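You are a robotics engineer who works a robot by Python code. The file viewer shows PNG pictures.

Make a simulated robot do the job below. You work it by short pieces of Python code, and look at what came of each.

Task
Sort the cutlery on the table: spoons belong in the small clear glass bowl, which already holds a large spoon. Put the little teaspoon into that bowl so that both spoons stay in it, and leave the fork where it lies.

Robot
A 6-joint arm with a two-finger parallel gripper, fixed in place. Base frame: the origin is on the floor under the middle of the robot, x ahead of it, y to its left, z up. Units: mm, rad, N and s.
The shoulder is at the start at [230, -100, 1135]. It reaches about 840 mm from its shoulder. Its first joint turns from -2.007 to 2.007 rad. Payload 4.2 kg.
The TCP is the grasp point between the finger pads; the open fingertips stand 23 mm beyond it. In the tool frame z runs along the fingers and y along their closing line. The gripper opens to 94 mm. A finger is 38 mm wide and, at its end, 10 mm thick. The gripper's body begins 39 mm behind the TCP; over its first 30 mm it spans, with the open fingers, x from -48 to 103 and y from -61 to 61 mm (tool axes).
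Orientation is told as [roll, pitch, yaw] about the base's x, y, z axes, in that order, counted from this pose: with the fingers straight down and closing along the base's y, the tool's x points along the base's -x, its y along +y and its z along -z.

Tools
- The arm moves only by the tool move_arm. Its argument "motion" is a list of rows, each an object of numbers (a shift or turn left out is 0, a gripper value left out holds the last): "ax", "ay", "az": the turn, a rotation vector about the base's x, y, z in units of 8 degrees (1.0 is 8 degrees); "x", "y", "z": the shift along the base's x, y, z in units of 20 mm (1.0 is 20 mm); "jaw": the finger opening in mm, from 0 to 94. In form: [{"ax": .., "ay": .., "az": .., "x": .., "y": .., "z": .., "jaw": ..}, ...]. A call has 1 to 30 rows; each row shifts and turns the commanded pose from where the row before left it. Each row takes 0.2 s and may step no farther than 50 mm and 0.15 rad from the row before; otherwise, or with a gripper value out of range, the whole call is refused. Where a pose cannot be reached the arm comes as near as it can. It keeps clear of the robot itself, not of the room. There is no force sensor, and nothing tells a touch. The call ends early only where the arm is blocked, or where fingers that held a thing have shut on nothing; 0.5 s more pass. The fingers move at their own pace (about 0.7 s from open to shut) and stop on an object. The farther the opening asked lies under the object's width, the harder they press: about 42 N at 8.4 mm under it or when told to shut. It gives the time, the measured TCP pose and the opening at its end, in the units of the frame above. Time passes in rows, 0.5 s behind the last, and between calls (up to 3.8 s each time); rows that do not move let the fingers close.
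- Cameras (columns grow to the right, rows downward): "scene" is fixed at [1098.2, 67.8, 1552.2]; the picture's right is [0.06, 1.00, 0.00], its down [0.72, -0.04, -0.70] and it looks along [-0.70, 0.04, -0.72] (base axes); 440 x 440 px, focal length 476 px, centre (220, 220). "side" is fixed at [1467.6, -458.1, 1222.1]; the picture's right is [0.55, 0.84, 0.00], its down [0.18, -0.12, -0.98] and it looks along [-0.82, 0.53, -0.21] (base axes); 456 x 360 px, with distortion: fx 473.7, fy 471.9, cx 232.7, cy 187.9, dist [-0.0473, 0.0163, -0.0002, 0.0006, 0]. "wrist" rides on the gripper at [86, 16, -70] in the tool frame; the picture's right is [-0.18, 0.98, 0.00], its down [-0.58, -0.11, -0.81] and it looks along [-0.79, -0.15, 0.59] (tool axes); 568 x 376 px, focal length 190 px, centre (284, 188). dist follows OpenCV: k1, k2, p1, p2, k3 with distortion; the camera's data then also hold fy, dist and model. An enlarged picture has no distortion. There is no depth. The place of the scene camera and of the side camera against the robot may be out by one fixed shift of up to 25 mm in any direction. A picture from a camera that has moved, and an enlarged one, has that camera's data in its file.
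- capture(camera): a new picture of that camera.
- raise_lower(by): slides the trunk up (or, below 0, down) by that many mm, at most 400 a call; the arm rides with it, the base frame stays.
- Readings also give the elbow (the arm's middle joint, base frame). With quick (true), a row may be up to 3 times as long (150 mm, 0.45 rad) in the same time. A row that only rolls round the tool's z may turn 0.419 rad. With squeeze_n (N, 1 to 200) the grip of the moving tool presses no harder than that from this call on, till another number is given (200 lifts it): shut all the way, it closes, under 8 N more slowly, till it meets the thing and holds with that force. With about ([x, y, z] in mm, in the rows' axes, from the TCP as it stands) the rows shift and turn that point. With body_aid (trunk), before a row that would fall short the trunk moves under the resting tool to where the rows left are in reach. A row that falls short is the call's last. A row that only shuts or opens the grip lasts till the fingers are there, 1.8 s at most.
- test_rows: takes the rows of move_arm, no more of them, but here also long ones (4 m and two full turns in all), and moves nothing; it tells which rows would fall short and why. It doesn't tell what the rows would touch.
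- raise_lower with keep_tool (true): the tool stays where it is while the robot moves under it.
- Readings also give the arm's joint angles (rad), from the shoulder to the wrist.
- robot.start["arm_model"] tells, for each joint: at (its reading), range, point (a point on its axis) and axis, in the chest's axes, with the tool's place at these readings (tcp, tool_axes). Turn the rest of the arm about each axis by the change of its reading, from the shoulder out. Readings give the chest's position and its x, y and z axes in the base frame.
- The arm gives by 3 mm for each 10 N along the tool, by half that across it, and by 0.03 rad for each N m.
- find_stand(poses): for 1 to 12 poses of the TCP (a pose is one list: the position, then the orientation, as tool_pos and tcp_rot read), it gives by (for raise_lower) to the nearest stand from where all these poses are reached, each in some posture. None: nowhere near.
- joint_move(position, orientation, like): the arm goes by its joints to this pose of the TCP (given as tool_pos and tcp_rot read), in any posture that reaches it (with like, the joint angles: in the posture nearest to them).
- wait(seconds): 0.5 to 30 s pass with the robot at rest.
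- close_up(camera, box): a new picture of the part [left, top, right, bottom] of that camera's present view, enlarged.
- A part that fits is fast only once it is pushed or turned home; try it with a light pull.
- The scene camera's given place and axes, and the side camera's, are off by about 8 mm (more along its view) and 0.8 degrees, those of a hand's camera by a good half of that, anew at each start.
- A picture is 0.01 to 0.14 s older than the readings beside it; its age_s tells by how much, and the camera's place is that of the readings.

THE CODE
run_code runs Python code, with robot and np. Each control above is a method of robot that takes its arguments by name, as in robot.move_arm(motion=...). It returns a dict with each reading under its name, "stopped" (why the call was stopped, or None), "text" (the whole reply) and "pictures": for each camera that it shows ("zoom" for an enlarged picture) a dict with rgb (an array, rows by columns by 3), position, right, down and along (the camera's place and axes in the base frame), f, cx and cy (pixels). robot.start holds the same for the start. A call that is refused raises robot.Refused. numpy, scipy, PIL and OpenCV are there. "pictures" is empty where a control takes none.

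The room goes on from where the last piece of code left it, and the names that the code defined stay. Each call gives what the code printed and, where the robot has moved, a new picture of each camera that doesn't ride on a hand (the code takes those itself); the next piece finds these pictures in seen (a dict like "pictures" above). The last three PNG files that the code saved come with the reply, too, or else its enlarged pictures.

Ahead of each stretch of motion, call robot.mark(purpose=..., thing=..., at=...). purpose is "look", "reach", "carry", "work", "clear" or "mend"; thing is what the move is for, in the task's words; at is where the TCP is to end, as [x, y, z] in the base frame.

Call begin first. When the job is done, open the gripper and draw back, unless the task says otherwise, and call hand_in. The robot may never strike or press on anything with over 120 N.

Request:
begin()

```text
The code runs in /workdir/runs/start0.
time: 0.0
tool_pos: [582.8, -157.7, 1119.8]
tcp_rot: [-0.001, 0.0, 0.0]
gripper_width: 94.2
joint angles: [0.161, 0.182, 0.0, 2.107, 0.0, 0.853, -0.161]
elbow: [328.1, -115.5, 1472.2]
trunk travel left (down, up): [-730.0, 260.0]
chest position: [229.9, 0.2, 1134.4]
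chest axes: [[1.0, 0.0002, 0.0], [-0.0002, 1.0, 0.0001], [0.0, -0.0001, 1.0]]
at 0 s; pictures: scene, side
```

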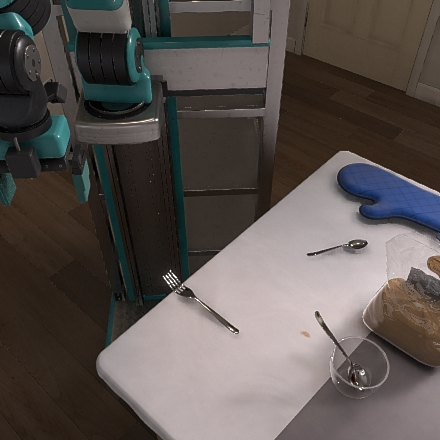

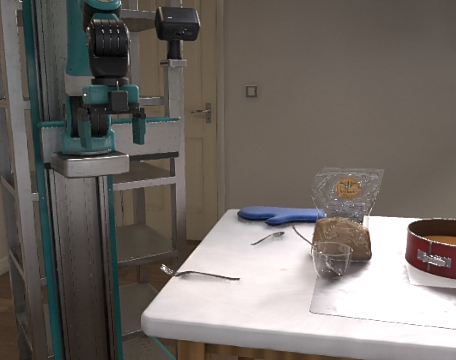

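```python
from PIL import Image
print(robot.start.keys())
print(robot.start['arm_model'])
for k,p in robot.start['pictures'].items():
    print(k,{a:b for a,b in p.items() if a!='rgb'})
def sv(p,n):
    Image.fromarray(p['rgb']).save(n)
def cu(cam,box,n):
    r=robot.close_up(camera=cam,box=box)
    p=r['pictures']['zoom']; sv(p,n); print(p['rgb'].shape,{a:b for a,b in p.items() if a!='rgb'})
    return p
z1=cu('scene',[295,210,380,295],'z1.png')
z2=cu('scene',[300,300,410,410],'z2.png')
z3=cu('side',[240,200,360,300],'z3.png')
```

```text
dict_keys(['stopped', 'text', 'time', 'tool_pos', 'tcp_rot', 'gripper_width', 'joint angles', 'elbow', 'trunk travel left (down, up)', 'chest position', 'chest axes', 'pictures', 'arm_model'])
{'at': [0.1597, 0.18204, 0.0, 2.10591, 0.0, 0.85364, -0.15987], 'range': [[-1.95477, 1.95477], [-0.31416, 2.70526], [0.0, 0.0], [0.03491, 2.56563], [-1.46608, 1.46608], [-2.00713, 2.00713], [-3.00197, 3.00197]], 'point': [[-0.1, -99.9, -99.9], [-0.1, -99.9, 0.1], [18.7, -102.9, 103.3], [97.9, -115.7, 337.5], [295.8, -147.6, 211.1], [352.4, -156.7, 161.2], [352.4, -156.7, 91.2]], 'axis': [[0.0, -0.0001, -1.0], [0.1591, 0.9873, -0.0001], [0.0, 0.0, 0.0], [0.1591, 0.9873, -0.0001], [-0.6488, 0.1045, -0.7537], [0.159, 0.9873, 0.0], [0.0, 0.0, -1.0]], 'slides': [False, False, False, False, False, False, False], 'tcp': [352.4, -156.7, -15.8], 'tool_axes': [[-1.0, -0.0002, 0.0], [-0.0002, 1.0, 0.0], [0.0, 0.0, -1.0]]}
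scene {'position': array([1098.2,   67.8, 1552.2]), 'right': array([0.0611, 0.9981, 0.    ]), 'down': array([ 0.7157, -0.0438, -0.697 ]), 'along': array([-0.6957,  0.0426, -0.7171]), 'f': 476.2, 'cx': 220.0, 'cy': 220.0, 'age_s': 0.125}
wrist {'position': array([ 496.2, -141. , 1188.3]), 'right': array([1.830e-01, 9.831e-01, 6.000e-04]), 'down': array([ 0.5809, -0.1086,  0.8067]), 'along': array([ 0.7931, -0.1474, -0.591 ]), 'f': 190.5, 'cx': 284.0, 'cy': 188.0, 'age_s': 0.107}
side {'position': array([1467.6, -458.1, 1222.1]), 'right': array([0.5472, 0.837 , 0.    ]), 'down': array([ 0.1776, -0.1161, -0.9772]), 'along': array([-0.8179,  0.5347, -0.2122]), 'f': 473.7, 'cx': 232.7, 'cy': 187.9, 'fy': 471.9, 'dist': array([-0.0473,  0.0163, -0.0002,  0.0006,  0.    ]), 'model': 'radial', 'age_s': 0.101}
(440, 440, 3) {'position': array([1098.2,   67.8, 1552.2]), 'right': array([0.0611, 0.9981, 0.    ]), 'down': array([ 0.7157, -0.0438, -0.697 ]), 'along': array([-0.6957,  0.0426, -0.7171]), 'f': 2465.0, 'cx': -388.2, 'cy': 51.8, 'age_s': 0.125}
(440, 440, 3) {'position': array([1098.2,   67.8, 1552.2]), 'right': array([0.0611, 0.9981, 0.    ]), 'down': array([ 0.7157, -0.0438, -0.697 ]), 'along': array([-0.6957,  0.0426, -0.7171]), 'f': 1904.8, 'cx': -320.0, 'cy': -320.0, 'age_s': 0.125}
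(360, 456, 3) {'position': array([1467.6, -458.1, 1222.1]), 'right': array([0.5472, 0.837 , 0.    ]), 'down': array([ 0.1776, -0.1161, -0.9772]), 'along': array([-0.8179,  0.5347, -0.2122]), 'f': 1686.3, 'cx': -13.0, 'cy': -43.4, 'age_s': 0.101}
at 0 s; pictures: z1.png, z2.png, z3.png
```

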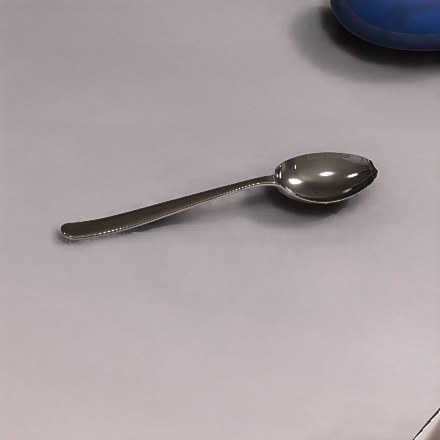

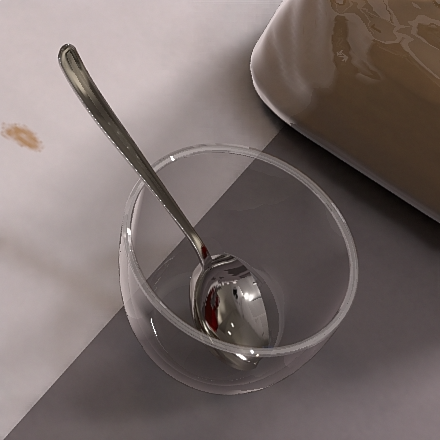

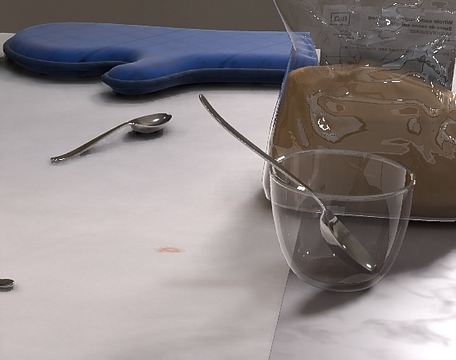

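```python
z4=cu('side',[240,215,300,262],'z4.png')
z5=cu('side',[285,215,365,285],'z5.png')
w0=robot.capture(camera='wrist')['pictures']['wrist']; sv(w0,'w0.png')
```

```text
(360, 456, 3) {'position': array([1467.6, -458.1, 1222.1]), 'right': array([0.5472, 0.837 , 0.    ]), 'down': array([ 0.1776, -0.1161, -0.9772]), 'along': array([-0.8179,  0.5347, -0.2122]), 'f': 3595.0, 'cx': -55.7, 'cy': -206.6, 'age_s': 0.101}
(360, 456, 3) {'position': array([1467.6, -458.1, 1222.1]), 'right': array([0.5472, 0.837 , 0.    ]), 'down': array([ 0.1776, -0.1161, -0.9772]), 'along': array([-0.8179,  0.5347, -0.2122]), 'f': 2407.2, 'cx': -242.8, 'cy': -138.5, 'age_s': 0.101}
at 0 s; pictures: z4.png, z5.png, w0.png
```

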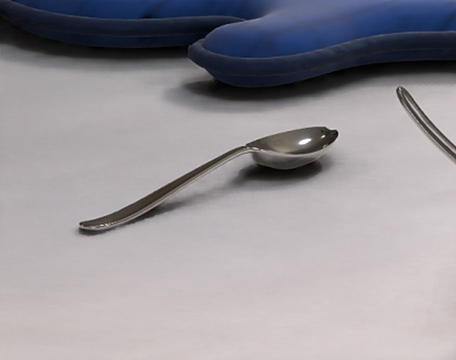

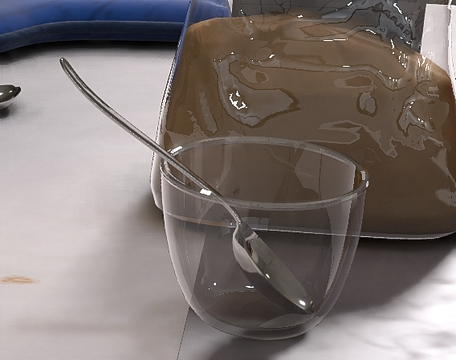

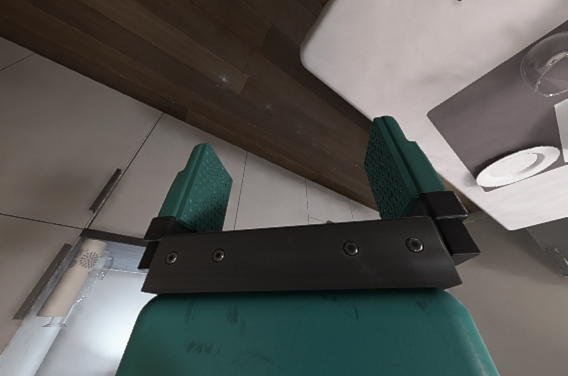

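```python
def ray(p,u,v):
    d=p['along']+p['right']*(u-p['cx'])/p['f']+p['down']*(v-p['cy'])/p.get('fy',p['f'])
    return np.array(p['position'],float),d/np.linalg.norm(d)
def tri(*rs):
    A=np.zeros((3,3));b=np.zeros(3)
    for o,d in rs:
        M=np.eye(3)-np.outer(d,d);A+=M;b+=M@o
    x=np.linalg.solve(A,b)
    return x,[round(float(np.linalg.norm(np.cross(x-o,d))),1) for o,d in rs]
def proj(p,X):
    d=np.array(X)-p['position'];z=d@p['along']
    return np.array([p['cx']+p['f']*(d@p['right'])/z,p['cy']+p.get('fy',p['f'])*(d@p['down'])/z]).T
def onz(p,u,v,z):
    o,d=ray(p,u,v);return o+d*(z-o[2])/d[2]
np.set_printoptions(precision=1,suppress=True)
for n,a,b in [('hend',(z1,61,231),(z4,80,226)),('tip',(z1,377,170),(z4,338,133)),('neck',(z1,275,180),(z4,249,148)),('Lend',(z2,66,45),(z5,62,59)),('Ltip',(z2,250,368),(z5,312,312)),('Lneck',(z2,207,258),(z5,241,224)),('stain',(z2,22,136),(z5,17,279))]:
    print(n,tri(ray(*a),ray(*b)))
z6=cu('scene',[0,110,110,220],'z6.png')
z7=cu('side',[65,85,165,165],'z7.png')
z8=cu('scene',[90,260,250,420],'z8.png')
```

```text
hend (array([451.1, 281.4, 781.9]), [13.8, 13.8])
tip (array([434.7, 415.8, 790.7]), [13.1, 13.1])
neck (array([438. , 370.8, 792.8]), [14.4, 14.4])
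Lend (array([668.8, 242.8, 898.1]), [11.1, 11.1])
Ltip (array([760.2, 316.6, 791.3]), [11.3, 11.3])
Lneck (array([728.9, 300.1, 826.6]), [10.6, 10.6])
stain (array([640.2, 244.6, 781. ]), [12.1, 12.1])
(440, 440, 3) {'position': array([1098.2,   67.8, 1552.2]), 'right': array([0.1, 1. , 0. ]), 'down': array([ 0.7, -0. , -0.7]), 'along': array([-0.7,  0. , -0.7]), 'f': 1904.8, 'cx': 880.0, 'cy': 440.0, 'age_s': 0.125}
(360, 456, 3) {'position': array([1467.6, -458.1, 1222.1]), 'right': array([0.5, 0.8, 0. ]), 'down': array([ 0.2, -0.1, -1. ]), 'along': array([-0.8,  0.5, -0.2]), 'f': 2100.2, 'cx': 753.0, 'cy': 461.6, 'age_s': 0.101}
(440, 440, 3) {'position': array([1098.2,   67.8, 1552.2]), 'right': array([0.1, 1. , 0. ]), 'down': array([ 0.7, -0. , -0.7]), 'along': array([-0.7,  0. , -0.7]), 'f': 1309.5, 'cx': 357.5, 'cy': -110.0, 'age_s': 0.125}
at 0 s; pictures: z6.png, z7.png, z8.png
```

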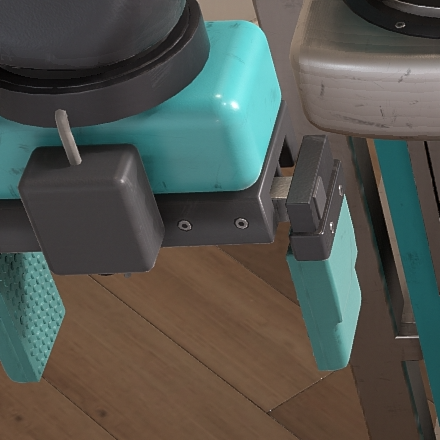

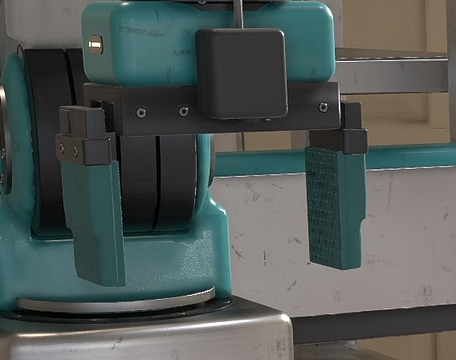

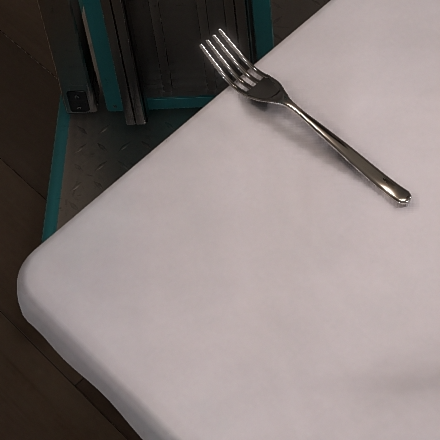

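```python
import cv2
from scipy.spatial.transform import Rotation as Rot
R0=np.diag([-1.,1,-1])
def Rt(rpy): return Rot.from_euler('xyz',rpy).as_matrix()@R0
def fingerpts(pos,rpy,w):
    P=[]
    for s in(-1,1):
        for x in(-19,19):
            for y in (w/2,w/2+10):
                P.append([x,s*y,23])
    return np.array(pos)+np.array(P)@Rt(rpy).T
def over(p,P,n,s=2):
    im=cv2.resize(p['rgb'],None,fx=s,fy=s,interpolation=cv2.INTER_CUBIC)
    for q in proj(p,P): cv2.circle(im,(int(q[0]*s),int(q[1]*s)),3,(255,0,0),1)
    Image.fromarray(im).save(n)
P=fingerpts(robot.start['tool_pos'],robot.start['tcp_rot'],94.2)
over(z6,P,'a.png');over(z7,P,'b.png');over(w0,P,'c.png')
print(P,proj(z6,P),proj(z7,P),proj(w0,P))
```

```text
[[ 601.8 -204.8 1096.8]
 [ 601.8 -214.8 1096.9]
 [ 563.8 -204.8 1096.8]
 [ 563.8 -214.8 1096.9]
 [ 601.8 -110.6 1096.8]
 [ 601.8 -100.6 1096.7]
 [ 563.8 -110.6 1096.8]
 [ 563.8 -100.6 1096.7]] [[  7.5 365.1]
 [-21.9 366.3]
 [ 34.7 292.6]
 [  6.4 293.7]
 [282.4 354. ]
 [311.4 352.8]
 [298.9 282.3]
 [326.8 281.2]] [[121.2 314.9]
 [ 96.9 316.8]
 [ 94.5 304.2]
 [ 71.  306. ]
 [335.6 298.2]
 [357.  296.5]
 [303.4 288.6]
 [324.3 287.1]] [[227.7 180.9]
 [215.7 182.4]
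 [201.9 143.1]
 [187.2 145.4]
 [354.2 165.4]
 [369.2 163.6]
 [361.8 118.1]
 [381.4 115. ]]
at 0 s; pictures: a.png, b.png, c.png
```

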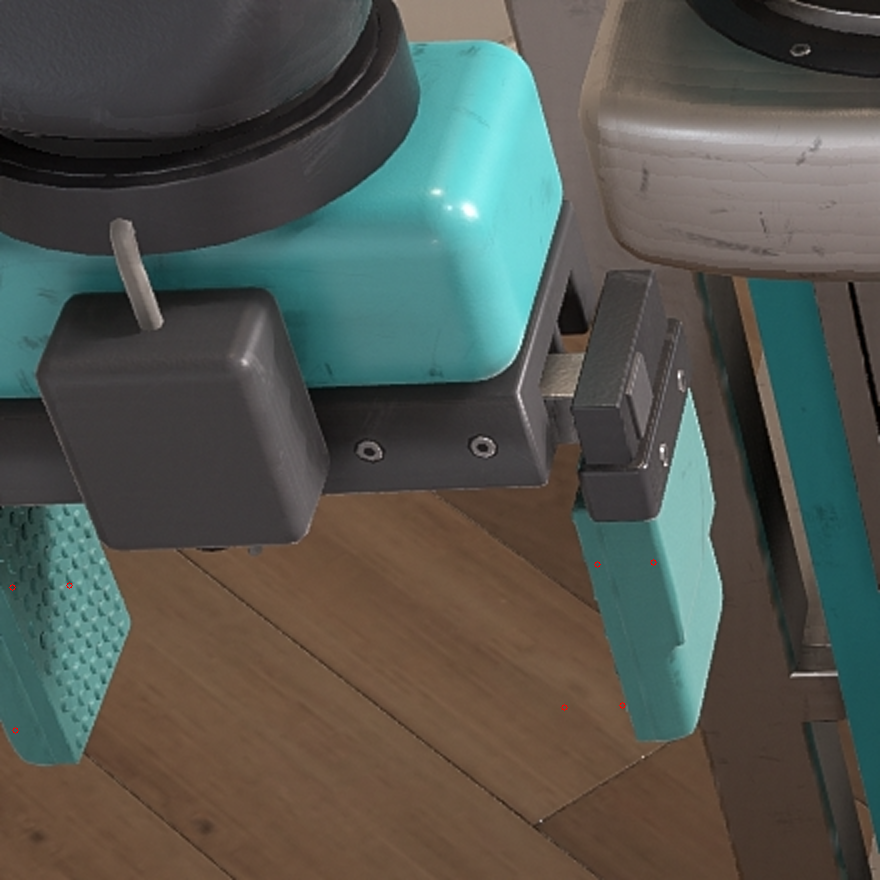

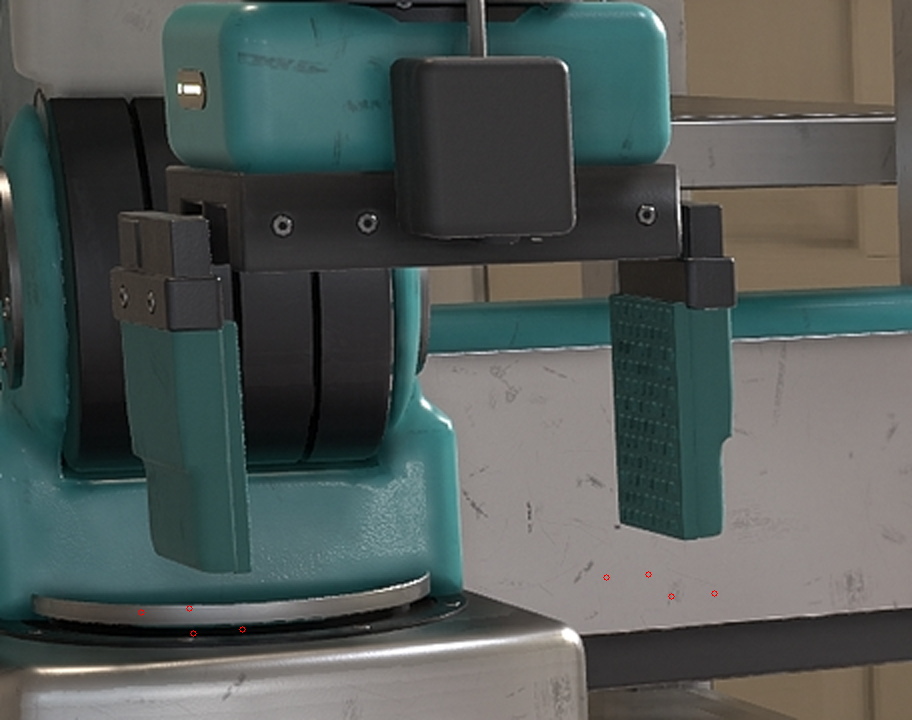

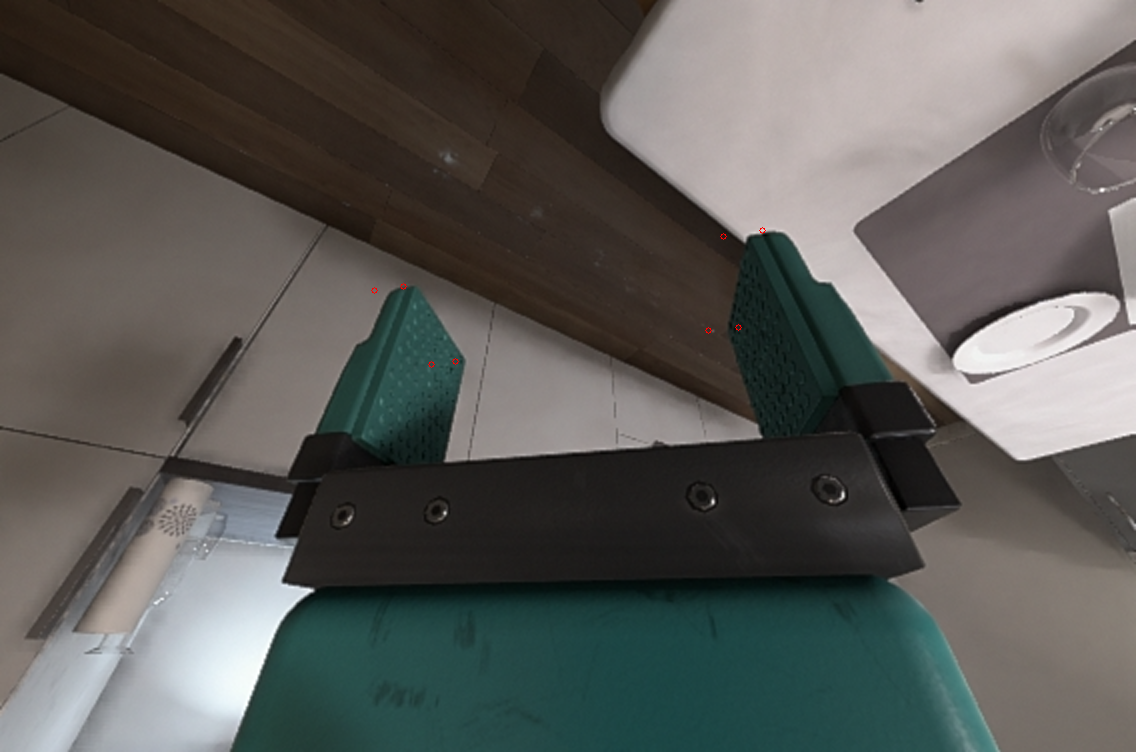

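```python
def cu(cam,box,n=None,s=2):
    r=robot.close_up(camera=cam,box=box)
    p=r['pictures']['zoom']; p['cam']=cam
    if n: Image.fromarray(cv2.resize(p['rgb'],None,fx=s,fy=s,interpolation=cv2.INTER_CUBIC)).save(n)
    return p
for p in (z1,z2,z6,z8): p['cam']='scene'
for p in (z3,z4,z5,z7): p['cam']='side'
w0['cam']='wrist'
z9=cu('side',[135,245,255,340],'z9.png')
z10=cu('wrist',[400,0,568,130],'z10.png')
z11=cu('scene',[270,215,440,385],'z11.png')
```

```text
at 0 s; pictures: z9.png, z10.png, z11.png
```

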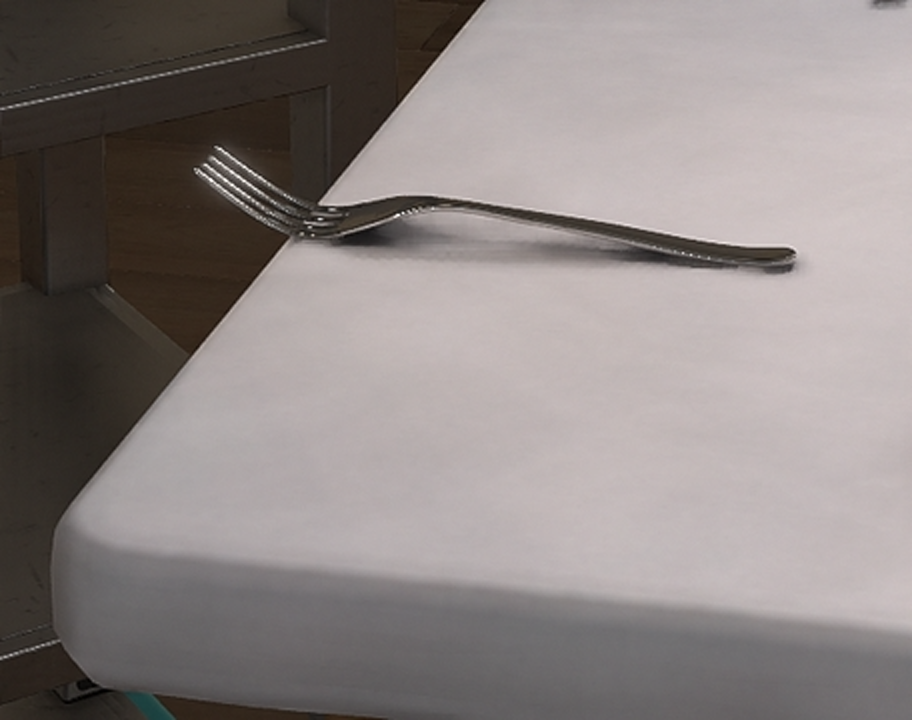

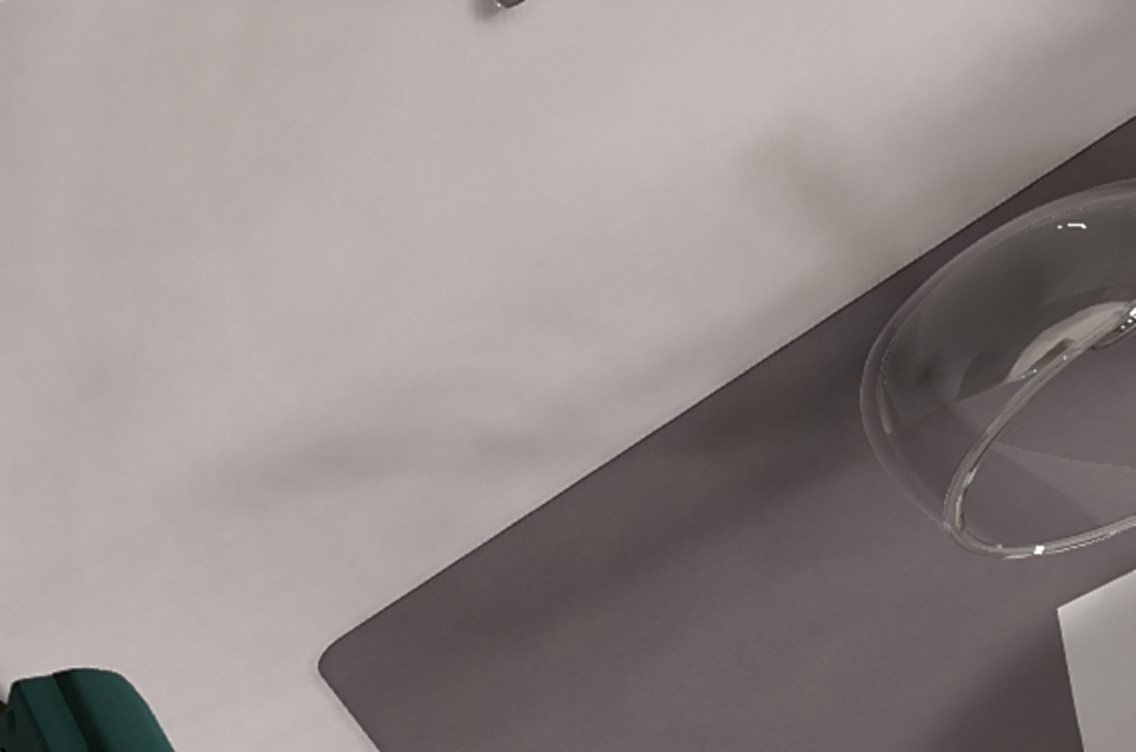

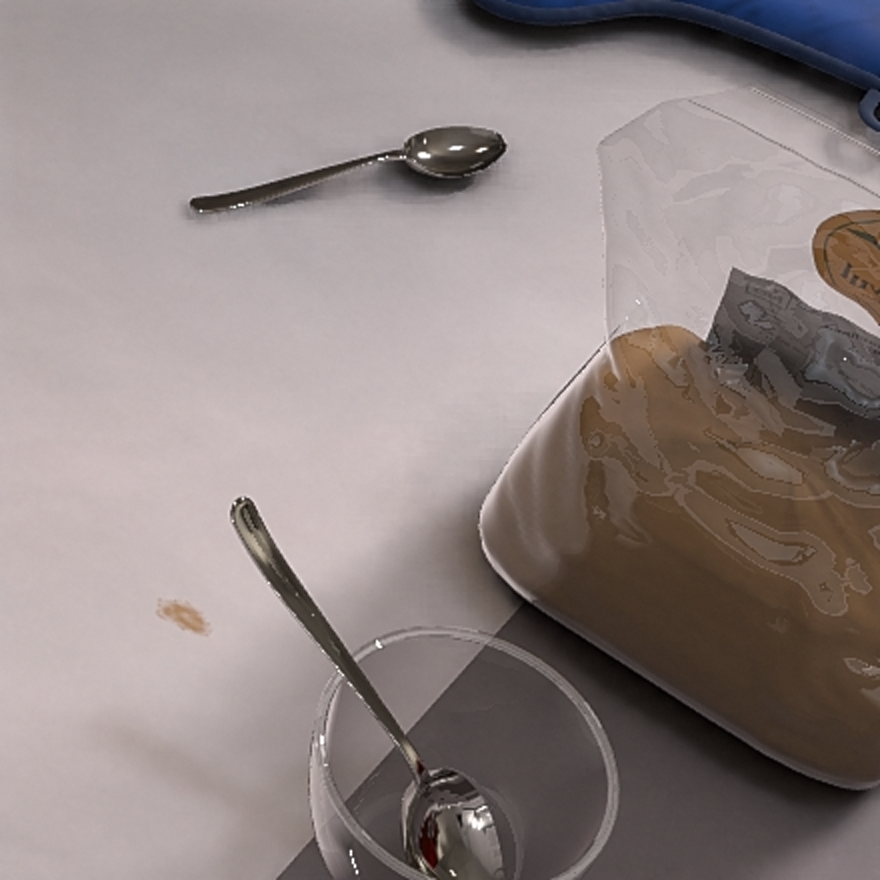

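```python
from scipy.optimize import least_squares
S0=robot.start['pictures']['side'];S0['cam']='side'
CI={'scene':0,'side':1,'wrist':2}
def corr(p,c=None):
    c=CAL if c is None else c
    i=CI[p['cam']];t=c[6*i:6*i+3];r=c[6*i+3:6*i+6]
    A=np.stack([p['right'],p['down'],p['along']],1)
    B=A@Rot.from_rotvec(r*np.pi/180).as_matrix()
    q=dict(p);q['position']=p['position']+A@t+(c[18:21] if i<2 else 0)
    q['right'],q['down'],q['along']=B.T
    return q
obs={'hend':[(z1,61,231),(z4,80,226)],'tip':[(z1,377,170),(z4,338,133)],'neck':[(z1,275,180),(z4,249,148)],
'Lend':[(z2,66,45),(z5,62,59)],'Lneck':[(z2,207,258),(z5,241,224)],'stain':[(z2,22,136),(z5,17,279)],
'fend':[(z8,408,201),(z9,398,129),(z10,254,4)],'t1':[(z8,201,44),(z9,97.5,84.5)],'t4':[(z8,220,29),(z9,108.5,74)],
'scr':[(z6,241.5,223.5),(z7,323,107)],'mat':[(z10,159,332),(S0,310,311.5)]}
known=[(z6,320,370,P[4]),(z6,40,382,P[0]),(z6,65.5,311,P[2]),(z7,125,286,P[0]),(z7,342.5,270,P[4]),(z7,309.5,262,P[6]),
(w0,206,143,P[2]),(w0,232.5,179,P[0]),(w0,375,117.5,P[6]),(w0,364.5,162.5,P[4])]
def fit():
    global CAL,PT
    names=list(obs)
    x0=np.r_[np.zeros(21),np.concatenate([tri(*[ray(*o) for o in obs[n]])[0] for n in names])]
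    sig=np.r_[[5,5,8,.5,.5,.5]*2,[3,3,4,.3,.3,.3],[10,10,10]]
    def e(p,u,v,X,c):
        q=corr(p,c);z=(X-q['position'])@q['along']
        s=np.hypot(0.7,0.6*p['f']/z)
        return (proj(q,X)-[u,v])/s
    def res(x):
        c=x[:21];r=[c/sig]
        for i,n in enumerate(names):
            for p,u,v in obs[n]: r.append(e(p,u,v,x[21+3*i:24+3*i],c))
        for p,u,v,X in known: r.append(e(p,u,v,X,c))
        return np.concatenate(r)
    s=least_squares(res,x0,loss='soft_l1',f_scale=2)
    CAL=s.x[:21];sd=np.sqrt(np.diag(np.linalg.inv(s.jac.T@s.jac)))
    PT={n:s.x[21+3*i:24+3*i] for i,n in enumerate(names)}
    print('cal',CAL,'cost',s.cost)
    for i,n in enumerate(names): print(n,PT[n],sd[21+3*i:24+3*i],np.concatenate([e(*o,PT[n],CAL) for o in obs[n]]))
    print(np.concatenate([e(*k,CAL) for k in known]))
fit()
z12=cu('side',[290,155,400,285],'z12.png')
Image.fromarray(cv2.resize(z2['rgb'],None,fx=2,fy=2,interpolation=cv2.INTER_CUBIC)).save('a.png')
Image.fromarray(cv2.resize(z5['rgb'],None,fx=2,fy=2,interpolation=cv2.INTER_CUBIC)).save('b.png')
```

```text
cal [-3.6  1.2  5.   0.6 -0.5 -0.1  0.8 -1.2  4.4 -0.5  0.3 -0.1 -4.4 -0.2
  4.4 -0.1 -0.2  0.1 -7.5 -7.  -5.6] cost 17.014799033929418
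hend [435.6 274.3 769.6] [4.  4.2 4.3] [-0.4 -0.4  0.5  0.2]
tip [417.2 410.4 776.7] [4.8 5.7 4.9] [ 0.8  0.8 -1.2 -0.4]
neck [421.1 364.9 779.3] [4.5 5.1 4.6] [-0.8 -0.7  1.1  0.4]
Lend [656.1 235.  887.4] [2.3 2.8 2.4] [-0.3 -0.3  0.4  0.1]
Lneck [715.4 292.7 814.8] [2.6 3.3 3. ] [ 0.6  0.5 -0.9 -0.2]
stain [626.5 236.9 769.5] [2.6 3.2 3.3] [-0.3 -0.3  0.4  0.1]
fend [618.4 113.6 770.5] [1.9 2.3 2.8] [ 0.2  0.1 -0.6  0.2  0.4  0.3]
t1 [489.8 -27.7 787.2] [2.8 1.9 3.1] [-0.1 -0.1  0.1  0.1]
t4 [476.6 -14.1 786.9] [2.9 2.  3.2] [ 0.1  0.1 -0.1 -0. ]
scr [ 608.4 -118.8 1167.2] [1.3 0.7 0.8] [-0.1 -0.1  0.1  0.1]
mat [824.4 141.5 772.6] [2.5 2.8 3. ] [-0.3 -0.3  0.6 -0.6]
[-0.6  1.  -0.1  0.4  1.  -1.   0.5  0.1 -0.3  0.2 -0.5 -0.7  0.7 -1.1
  0.   1.6 -0.4 -2.  -0.7  1.7]
at 0 s; pictures: z12.png, a.png, b.png
```

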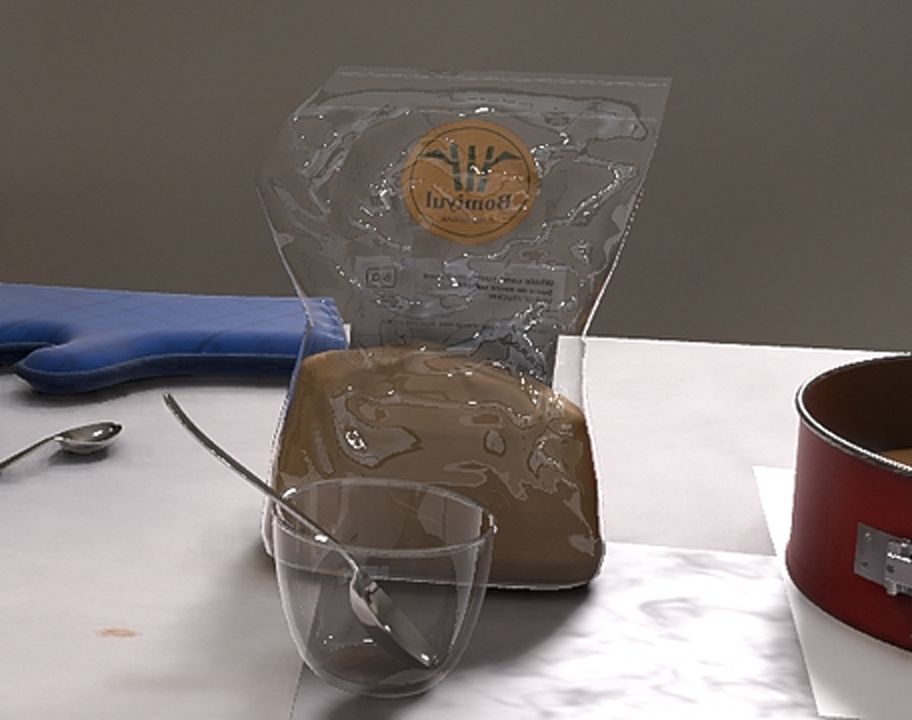

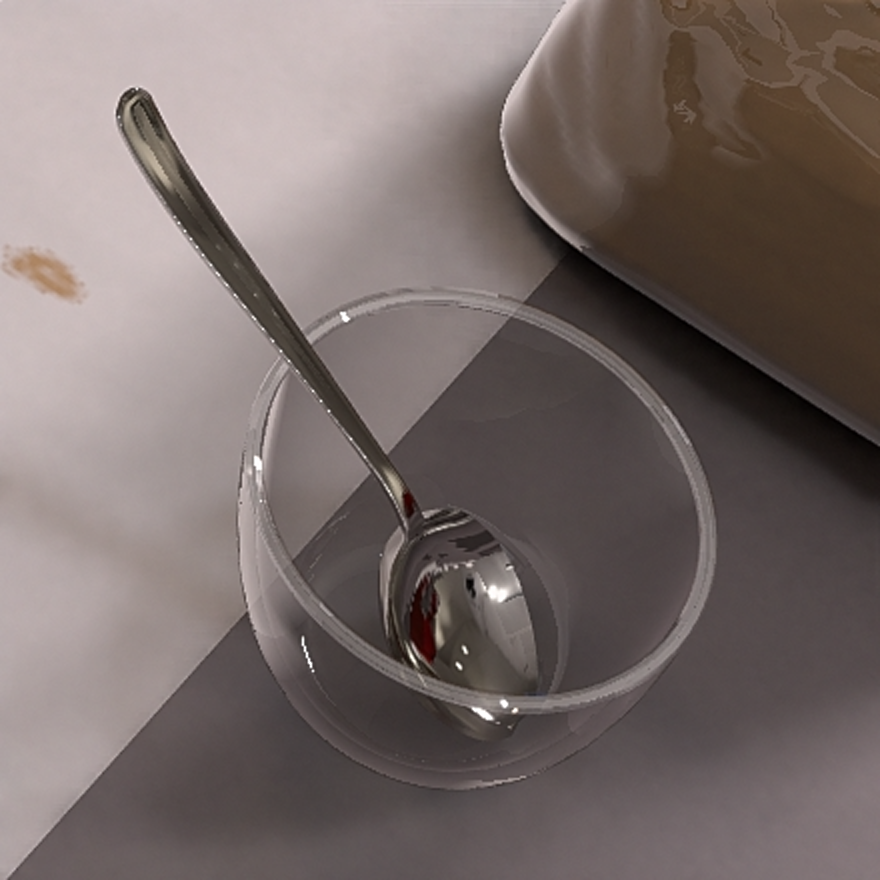

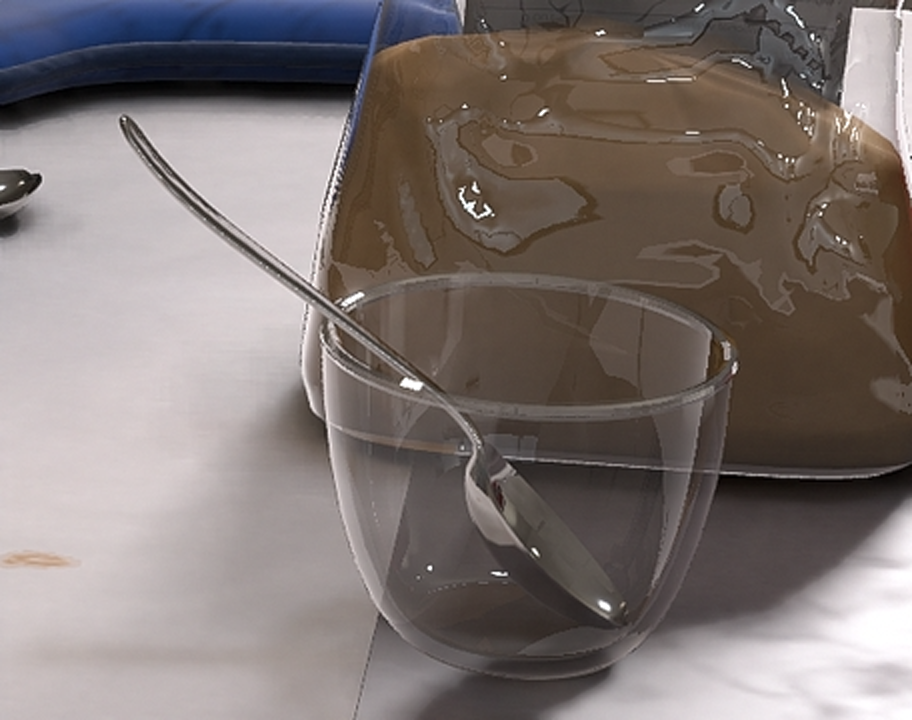

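```python
rimA=np.array([(430,287),(540,305),(640,370),(700,460),(716,540),(695,630),(630,690),(540,713),(450,703),(360,660),(285,580),(248,470),(265,385),(340,308)])/2
rimB=np.array([(320,333),(360,293),(490,272),(600,282),(700,315),(740,358),(700,398),(560,419),(440,403),(350,370)])/2
def fitrim():
    def r(x):
        out=[]
        th=np.linspace(0,2*np.pi,2000)
        C=np.c_[x[0]+x[3]*np.cos(th),x[1]+x[3]*np.sin(th),np.full_like(th,x[2])]
        for p,pts in rims:
            q=proj(corr(p),C)
            out+= [np.min(np.linalg.norm(q-a,axis=1)) for a in pts]
        return np.array(out)
    s=least_squares(r,[728,298,845,48],diff_step=1e-4);print('rim',s.x,s.fun);return s.x
rims=[(z2,rimA),(z5,rimB)]
RIM=fitrim()
def T(*o): return tri(*[ray(corr(p),u,v) for p,u,v in o])
print('Ltip',T((z2,253,367),(z5,312,312)))
print('bag corner',T((z11,299,72),(z12,128,88)),T((z11,377,44),(z12,169,34)),T((z11,241,268),(z12,131,265)))
def Rtool(az,lean):
    # az: horizontal direction of the spoon's head (deg); tool x points to the handle end; lean>0: fingers lean toward the head
    a=np.radians(az);l=np.radians(lean)
    h=np.array([np.cos(a),np.sin(a),0]);u=np.array([0,0,1.])
    z=h*np.sin(l)-u*np.cos(l);x=-(h*np.cos(l)+u*np.sin(l))
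    return np.stack([x,np.cross(z,x),z],1)
def rpy(R): return Rot.from_matrix(R@R0.T).as_euler('xyz')
FL=np.diag([-1.,-1,1])
for f in (0,1):
  for az,lean,pos in [(98,15,[432,300,795]),(180,-45,[765,300,885]),(150,-45,[760,280,885]),(270,-45,[730,335,885]),(300,-45,[710,330,885]),(130,-45,[750,270,885]),(90,-45,[730,265,885])]:
    R=Rtool(az,lean)@(FL if f else np.eye(3))
    print(f,az,lean,robot.find_stand(poses=[list(pos)+list(map(float,rpy(R)))])['text'])
```

```text
rim [724.  298.3 841.6  46.3] [0.2 1.3 0.9 0.6 1.5 0.1 0.1 0.1 0.9 1.2 0.2 1.4 2.  0.5 1.2 0.4 1.4 1.4
 0.5 0.7 0.5 1.3 0.7 1.2]
Ltip (array([745.5, 310.9, 778.2]), [0.3, 0.3])
bag corner (array([571.7, 359. , 951.5]), [0.2, 0.2]) (array([ 597.4,  384.8, 1004.2]), [0.8, 0.8]) (array([609.2, 342.2, 789.3]), [3.8, 3.8])
0 98 15 by: 0.0
0 180 -45 by: -100.0
0 150 -45 by: -100.0
0 270 -45 by: -100.0
0 300 -45 by: None
0 130 -45 by: None
0 90 -45 by: None
1 98 15 by: 0.0
1 180 -45 by: -100.0
1 150 -45 by: -100.0
1 270 -45 by: -100.0
1 300 -45 by: None
1 130 -45 by: None
1 90 -45 by: None
at 0 s; pictures: scene, side
```

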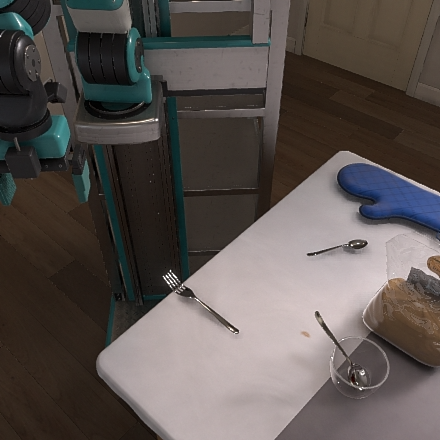

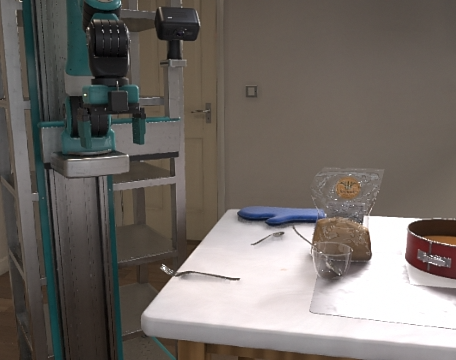

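```python
AM=robot.start['arm_model'];CH=np.array(robot.start['chest position'])
IDX=[0,1,3,4,5,6]
LO=np.array([AM['range'][i][0] for i in IDX]);HI=np.array([AM['range'][i][1] for i in IDX]);Q0=np.array([AM['at'][i] for i in IDX])
def fk(q,dz=0):
    R=np.eye(3);t=np.zeros(3);pts=[]
    for k,i in enumerate(IDX):
        a=np.array(AM['axis'][i]);p=np.array(AM['point'][i])
        pts.append(R@p+t)
        Ri=Rot.from_rotvec(a/np.linalg.norm(a)*(q[k]-Q0[k])).as_matrix()
        t=R@(p-Ri@p)+t;R=R@Ri
    o=CH+[0,0,dz]
    return R@np.array(AM['tcp'])+t+o,R@np.array(AM['tool_axes']).T,np.array(pts)+o
def ik(pos,R,dz=0,q0=None):
    def r(q):
        p,Rq,_=fk(q,dz);return np.r_[p-pos,200*Rot.from_matrix(Rq@R.T).as_rotvec()]
    best=None
    for s0 in ([q0] if q0 is not None else [[-.8,.8,1.2,0,1,j] for j in(-2,0,2)]):
        s=least_squares(r,np.clip(s0,LO+1e-3,HI-1e-3),bounds=(LO,HI))
        if best is None or s.cost<best.cost-1e-3: best=s
    return best.x,np.sqrt(2*best.cost)
np.set_printoptions(precision=2,suppress=True)
for dz in (0,-100):
 for f in (0,1):
  for az,lean,pos in [(98,15,[432,300,795]),(98,25,[432,300,795]),(98,15,[432,280,900])]+[(az,l,[724-45*np.cos(np.radians(az)),298-45*np.sin(np.radians(az)),z]) for az in(160,180,200,240,260,280) for l,z in((-45,885),(-45,960))]:
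    R=Rtool(az,lean)@(FL if f else np.eye(3))
    q,e=ik(np.array(pos),R,dz);print(dz,f,az,lean,np.array(pos),q,round(e,1),fk(q,dz)[2][4])
```

```text
0 0 98 15 [432 300 795] [-1.01  1.08  1.9  -0.17 -0.04 -0.69] 0.0 [438.38 254.63 965.97]
0 0 98 25 [432 300 795] [-0.93  1.11  1.96 -0.31 -0.24 -0.8 ] 0.0 [442.41 225.92 955.42]
0 0 98 15 [432 280 900] [-0.98  0.78  2.08 -0.17  0.09 -0.7 ] 0.0 [ 438.38  234.63 1070.97]
0 0 160 -45 [766.29 282.61 885.  ] [-0.89  1.38  0.88  0.81  0.41 -2.43] 0.0 [ 648.68  325.42 1010.16]
0 0 160 -45 [766.29 282.61 960.  ] [-0.89  1.22  0.97  0.84  0.46 -2.48] 0.0 [ 648.68  325.42 1085.16]
0 0 180 -45 [769. 298. 885.] [-0.84  1.26  1.14  0.56  0.13 -2.56] 0.0 [ 643.84  298.   1010.16]
0 0 180 -45 [769. 298. 960.] [-0.84  1.1   1.21  0.57  0.2  -2.6 ] 0.0 [ 643.84  298.   1085.16]
0 0 200 -45 [766.29 313.39 885.  ] [-0.76  1.2   1.27  0.29 -0.07 -2.82] 0.0 [ 648.68  270.58 1010.16]
0 0 200 -45 [766.29 313.39 960.  ] [-0.76  1.04  1.34  0.29  0.02 -2.85] 0.0 [ 648.68  270.58 1085.16]
0 0 240 -45 [746.5  336.97 885.  ] [-0.58  1.2   1.26 -0.32 -0.05  2.78] 0.0 [ 683.92  228.58 1010.16]
0 0 240 -45 [746.5  336.97 960.  ] [-0.58  1.04  1.33 -0.32  0.04  2.81] 0.0 [ 683.92  228.58 1085.16]
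0 0 260 -45 [731.81 342.32 885.  ] [-0.51  1.27  1.12 -0.59  0.16  2.53] 0.0 [ 710.08  219.06 1010.16]
0 0 260 -45 [731.81 342.32 960.  ] [-0.51  1.11  1.19 -0.6   0.23  2.58] 0.0 [ 710.08  219.06 1085.16]
0 0 280 -45 [716.19 342.32 885.  ] [-0.47  1.4   0.83 -0.85  0.45  2.43] 0.0 [ 737.92  219.06 1010.16]
0 0 280 -45 [716.19 342.32 960.  ] [-0.46  1.24  0.93 -0.88  0.49  2.48] 0.0 [ 737.92  219.06 1085.16]
0 1 98 15 [432 300 795] [-1.01  1.08  1.9  -0.17 -0.04  2.45] 0.0 [438.38 254.63 965.97]
0 1 98 25 [432 300 795] [-0.93  1.11  1.96 -0.31 -0.24  2.34] 0.0 [442.41 225.92 955.42]
0 1 98 15 [432 280 900] [-0.98  0.78  2.08 -0.17  0.09  2.44] 0.0 [ 438.38  234.63 1070.97]
0 1 160 -45 [766.29 282.61 885.  ] [-0.89  1.38  0.88  0.81  0.41  0.72] 0.0 [ 648.68  325.42 1010.16]
0 1 160 -45 [766.29 282.61 960.  ] [-0.89  1.22  0.97  0.84  0.46  0.66] 0.0 [ 648.68  325.42 1085.16]
0 1 180 -45 [769. 298. 885.] [-0.84  1.26  1.14  0.56  0.13  0.58] 0.0 [ 643.84  298.   1010.16]
0 1 180 -45 [769. 298. 960.] [-0.84  1.1   1.21  0.57  0.2   0.54] 0.0 [ 643.84  298.   1085.16]
0 1 200 -45 [766.29 313.39 885.  ] [-0.76  1.2   1.27  0.29 -0.07  0.32] 0.0 [ 648.68  270.58 1010.16]
0 1 200 -45 [766.29 313.39 960.  ] [-0.76  1.04  1.34  0.29  0.02  0.29] 0.0 [ 648.68  270.58 1085.16]
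0 1 240 -45 [746.5  336.97 885.  ] [-0.58  1.2   1.26 -0.32 -0.05 -0.36] 0.0 [ 683.92  228.58 1010.16]
0 1 240 -45 [746.5  336.97 960.  ] [-0.58  1.04  1.33 -0.32  0.04 -0.33] 0.0 [ 683.92  228.58 1085.16]
0 1 260 -45 [731.81 342.32 885.  ] [-0.51  1.27  1.12 -0.59  0.16 -0.61] 0.0 [ 710.08  219.06 1010.16]
0 1 260 -45 [731.81 342.32 960.  ] [-0.51  1.11  1.19 -0.6   0.23 -0.56] 0.0 [ 710.08  219.06 1085.16]
0 1 280 -45 [716.19 342.32 885.  ] [-0.47  1.4   0.83 -0.85  0.45 -0.72] 0.0 [ 737.92  219.06 1010.16]
0 1 280 -45 [716.19 342.32 960.  ] [-0.46  1.24  0.93 -0.88  0.49 -0.66] 0.0 [ 737.92  219.06 1085.16]
-100 0 98 15 [432 300 795] [-1.01  0.81  2.01 -0.17  0.12 -0.67] 0.0 [438.38 254.63 965.97]
-100 0 98 25 [432 300 795] [-0.93  0.82  2.08 -0.3  -0.08 -0.75] 0.0 [442.41 225.92 955.42]
-100 0 98 15 [432 280 900] [-0.98  0.52  2.09 -0.18  0.33 -0.66] 0.0 [ 438.38  234.63 1070.97]
-100 0 160 -45 [766.29 282.61 885.  ] [-0.89  1.17  0.98  0.85  0.48 -2.51] 0.0 [ 648.68  325.42 1010.16]
-100 0 160 -45 [766.29 282.61 960.  ] [-0.89  1.07  0.94  0.93  0.58 -2.64] 0.0 [ 648.68  325.42 1085.16]
-100 0 180 -45 [769. 298. 885.] [-0.84  1.05  1.22  0.57  0.23 -2.62] 0.0 [ 643.84  298.   1010.16]
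-100 0 180 -45 [769. 298. 960.] [-0.84  0.93  1.21  0.59  0.35 -2.7 ] 0.0 [ 643.84  298.   1085.16]
-100 0 200 -45 [766.29 313.39 885.  ] [-0.76  0.99  1.35  0.29  0.06 -2.86] 0.0 [ 648.68  270.58 1010.16]
-100 0 200 -45 [766.29 313.39 960.  ] [-0.76  0.86  1.34  0.29  0.19 -2.9 ] 0.0 [ 648.68  270.58 1085.16]
-100 0 240 -45 [746.5  336.97 885.  ] [-0.58  0.99  1.34 -0.32  0.08  2.83] 0.0 [ 683.92  228.58 1010.16]
-100 0 240 -45 [746.5  336.97 960.  ] [-0.58  0.86  1.33 -0.33  0.21  2.87] 0.0 [ 683.92  228.58 1085.16]
-100 0 260 -45 [731.81 342.32 885.  ] [-0.51  1.06  1.2  -0.6   0.26  2.6 ] 0.0 [ 710.08  219.06 1010.16]
-100 0 260 -45 [731.81 342.32 960.  ] [-0.51  0.94  1.19 -0.63  0.37  2.69] 0.0 [ 710.08  219.06 1085.16]
-100 0 280 -45 [716.19 342.32 885.  ] [-0.46  1.19  0.94 -0.89  0.52  2.52] 0.0 [ 737.92  219.06 1010.16]
-100 0 280 -45 [716.19 342.32 960.  ] [-0.46  1.1   0.88 -0.98  0.61  2.66] 0.0 [ 737.92  219.06 1085.16]
-100 1 98 15 [432 300 795] [-1.01  0.81  2.01 -0.17  0.12  2.48] 0.0 [438.38 254.63 965.97]
-100 1 98 25 [432 300 795] [-0.93  0.82  2.08 -0.3  -0.08  2.39] 0.0 [442.41 225.92 955.42]
-100 1 98 15 [432 280 900] [-0.98  0.52  2.09 -0.18  0.33  2.49] 0.0 [ 438.38  234.63 1070.97]
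-100 1 160 -45 [766.29 282.61 885.  ] [-0.89  1.17  0.98  0.85  0.48  0.63] 0.0 [ 648.68  325.42 1010.16]
-100 1 160 -45 [766.29 282.61 960.  ] [-0.89  1.07  0.94  0.93  0.58  0.5 ] 0.0 [ 648.68  325.42 1085.16]
-100 1 180 -45 [769. 298. 885.] [-0.84  1.05  1.22  0.57  0.23  0.52] 0.0 [ 643.84  298.   1010.16]
-100 1 180 -45 [769. 298. 960.] [-0.84  0.93  1.21  0.59  0.35  0.44] 0.0 [ 643.84  298.   1085.16]
-100 1 200 -45 [766.29 313.39 885.  ] [-0.76  0.99  1.35  0.29  0.06  0.28] 0.0 [ 648.68  270.58 1010.16]
-100 1 200 -45 [766.29 313.39 960.  ] [-0.76  0.86  1.34  0.29  0.19  0.24] 0.0 [ 648.68  270.58 1085.16]
-100 1 240 -45 [746.5  336.97 885.  ] [-0.58  0.99  1.34 -0.32  0.08 -0.31] 0.0 [ 683.92  228.58 1010.16]
-100 1 240 -45 [746.5  336.97 960.  ] [-0.58  0.86  1.33 -0.33  0.21 -0.27] 0.0 [ 683.92  228.58 1085.16]
-100 1 260 -45 [731.81 342.32 885.  ] [-0.51  1.06  1.2  -0.6   0.26 -0.54] 0.0 [ 710.08  219.06 1010.16]
-100 1 260 -45 [731.81 342.32 960.  ] [-0.51  0.94  1.19 -0.63  0.37 -0.46] 0.0 [ 710.08  219.06 1085.16]
-100 1 280 -45 [716.19 342.32 885.  ] [-0.46  1.19  0.94 -0.89  0.52 -0.63] 0.0 [ 737.92  219.06 1010.16]
-100 1 280 -45 [716.19 342.32 960.  ] [-0.46  1.1   0.88 -0.98  0.61 -0.48] 0.0 [ 737.92  219.06 1085.16]
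at 0 s; pictures: none, as the robot has not moved
```

```python
def mkrow(p0,Ra,p1,Rb,jaw=None):
    d=(np.array(p1)-p0)/20;a=np.degrees(Rot.from_matrix(Rb@Ra.T).as_rotvec())/8
    r=dict(x=float(d[0]),y=float(d[1]),z=float(d[2]),ax=float(a[0]),ay=float(a[1]),az=float(a[2]))
    if jaw is not None: r['jaw']=float(jaw)
    return r
def mkrows(poses,start):
    rows=[];p,R=start
    for q in poses:
        rows.append(mkrow(np.array(p,float),R,q[0],q[1],q[2] if len(q)>2 else None));p,R=q[0],q[1]
    return rows
CUR=(np.array(robot.start['tool_pos']),Rt([0,0,0]))
for az,l in((195,-55),(195,-62),(185,-60)):
  way=[([430,312,855],Rtool(99,12)),([428,325,796],Rtool(99,12)),([440,300,900],Rtool(105,8)),([560,240,1000],Rtool(150,-25)),([735,310,990],Rtool(az,l)),([735,310,880],Rtool(az,l)),([650,260,1010],Rtool(az,l))]
  print(robot.test_rows(motion=mkrows(way,CUR))['text'])
  q=None
  for p,R in way:
    q,e=ik(np.array(p),R,0,q);print(q,round(e,1),fk(q)[2][4],fk(q)[2][2])
```

```text
every row is in reach
[-1.05  0.93  1.91 -0.13  0.13 -0.65] 0.0 [ 435.76  275.65 1028.13] [ 381.65  162.23 1313.48]
[-1.07  1.1   1.8  -0.13  0.08 -0.64] 0.0 [433.76 288.65 969.13] [ 388.89  187.48 1260.66]
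[-1.03  0.82  1.93 -0.1   0.3  -0.77] 0.0 [ 446.38  276.21 1075.28] [ 374.22  140.62 1346.84]
[-1.04  0.69  1.81  0.52  0.57 -1.88] 0.0 [ 495.22  277.4  1160.42] [ 357.32  117.56 1379.93]
[-0.86  0.95  1.53  0.49 -0.18 -2.67] 0.0 [ 594.95  272.47 1091.52] [ 428.93  133.33 1306.95]
[-0.87  1.21  1.42  0.51 -0.31 -2.6 ] 0.0 [594.95 272.47 981.52] [ 449.99  159.27 1224.78]
[-0.95  0.75  1.95  0.59 -0.33 -2.48] 0.0 [ 509.95  222.47 1111.52] [ 383.39  116.73 1365.29]
every row is in reach
[-1.05  0.93  1.91 -0.13  0.13 -0.65] 0.0 [ 435.76  275.65 1028.13] [ 381.65  162.23 1313.48]
[-1.07  1.1   1.8  -0.13  0.08 -0.64] 0.0 [433.76 288.65 969.13] [ 388.89  187.48 1260.66]
[-1.03  0.82  1.93 -0.1   0.3  -0.77] 0.0 [ 446.38  276.21 1075.28] [ 374.22  140.62 1346.84]
[-1.04  0.69  1.81  0.52  0.57 -1.88] 0.0 [ 495.22  277.4  1160.42] [ 357.32  117.56 1379.93]
[-0.89  0.98  1.56  0.58 -0.33 -2.61] 0.0 [ 584.04  269.55 1073.1 ] [ 426.43  141.76 1297.99]
[-0.89  1.25  1.43  0.61 -0.44 -2.52] 0.0 [584.04 269.55 963.1 ] [ 445.47  167.39 1210.97]
[-0.99  0.8   1.98  0.72 -0.46 -2.37] 0.0 [ 499.04  219.55 1093.1 ] [ 381.37  131.24 1352.19]
every row is in reach
[-1.05  0.93  1.91 -0.13  0.13 -0.65] 0.0 [ 435.76  275.65 1028.13] [ 381.65  162.23 1313.48]
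[-1.07  1.1   1.8  -0.13  0.08 -0.64] 0.0 [433.76 288.65 969.13] [ 388.89  187.48 1260.66]
[-1.03  0.82  1.93 -0.1   0.3  -0.77] 0.0 [ 446.38  276.21 1075.28] [ 374.22  140.62 1346.84]
[-1.04  0.69  1.81  0.52  0.57 -1.88] 0.0 [ 495.22  277.4  1160.42] [ 357.32  117.56 1379.93]
[-0.94  1.03  1.44  0.72 -0.14 -2.5 ] 0.0 [ 582.3   296.64 1078.5 ] [ 418.    157.   1284.11]
[-0.94  1.29  1.31  0.73 -0.23 -2.42] 0.0 [582.3  296.64 968.5 ] [ 433.84  179.66 1197.96]
[-1.04  0.83  1.89  0.82 -0.25 -2.27] 0.0 [ 497.3   246.64 1098.5 ] [ 372.8   143.95 1343.98]
at 0 s; pictures: scene, side
```

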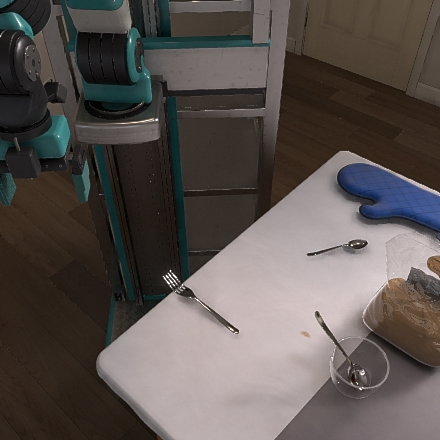

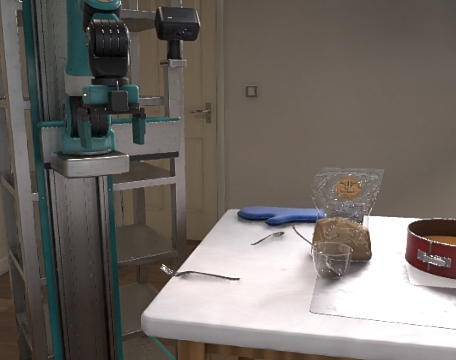

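```python
from math import comb
def bez(C,t):
    C=np.array(C,float);n=len(C)-1
    return sum(comb(n,i)*t**i*(1-t)**(n-i)*C[i] for i in range(n+1))
def ease(n,a=0.25):
    t=(np.arange(n)+.5)/n;v=np.minimum(1,np.minimum(t,1-t)/a);return np.cumsum(v)/v.sum()
def stats(rows):
    print(len(rows),max(20*np.linalg.norm([r['x'],r['y'],r['z']]) for r in rows),max(np.radians(8)*np.linalg.norm([r['ax'],r['ay'],r['az']]) for r in rows))
def go(poses,**k):
    global CUR,LAST
    rows=mkrows(poses,CUR);stats(rows)
    LAST=robot.move_arm(motion=rows,**k);print(LAST['text'])
    CUR=(np.array(poses[-1][0],float),poses[-1][1])
    print('cmd',CUR[0],np.round(rpy(CUR[1]),3).tolist())
    return LAST
H=np.array([430,307.5,851.])
C=[CUR[0],[530,0,1070],[434,280,985],H]
poses=[(bez(C,s),Rtool(99*min(1,s*1.05),12*s),94-54*min(1,s*1.3)) for s in ease(20)]
robot.mark(purpose='reach',thing='little teaspoon',at=[428,319,797])
r1=go(poses)
w1=robot.capture(camera='wrist')['pictures']['wrist'];w1['cam']='wrist'
def big(p,n,s=2): Image.fromarray(cv2.resize(p['rgb'],None,fx=s,fy=s,interpolation=cv2.INTER_CUBIC)).save(n)
big(w1,'w1.png')
s1=cu('scene',[290,185,375,270],'s1.png')
d1=cu('side',[228,188,304,248],'d1.png')
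```

```text
20 44.27562388506387 0.12175359766049058
time: 4.5
tool_pos: [429.4, 307.4, 851.2]
tcp_rot: [-0.002, -0.205, 1.73]
gripper_width: 39.8
joint angles: [-1.045, 0.944, 0.0, 1.918, -0.129, 0.115, -0.658]
elbow: [384.1, 165.1, 1310.4]
joints allow a turn about the tool's z of: [3.665, -2.269]
trunk travel left (down, up): [-730.0, 260.0]
chest position: [229.8, 0.2, 1134.4]
chest axes: [[1.0, 0.0, 0.0], [0.0, 1.0, 0.0], [0.0, 0.0, 1.0]]
cmd [430.  307.5 851. ] [-0.0, -0.209, 1.728]
at 4 s; pictures: scene, side, w1.png, s1.png, d1.png
```

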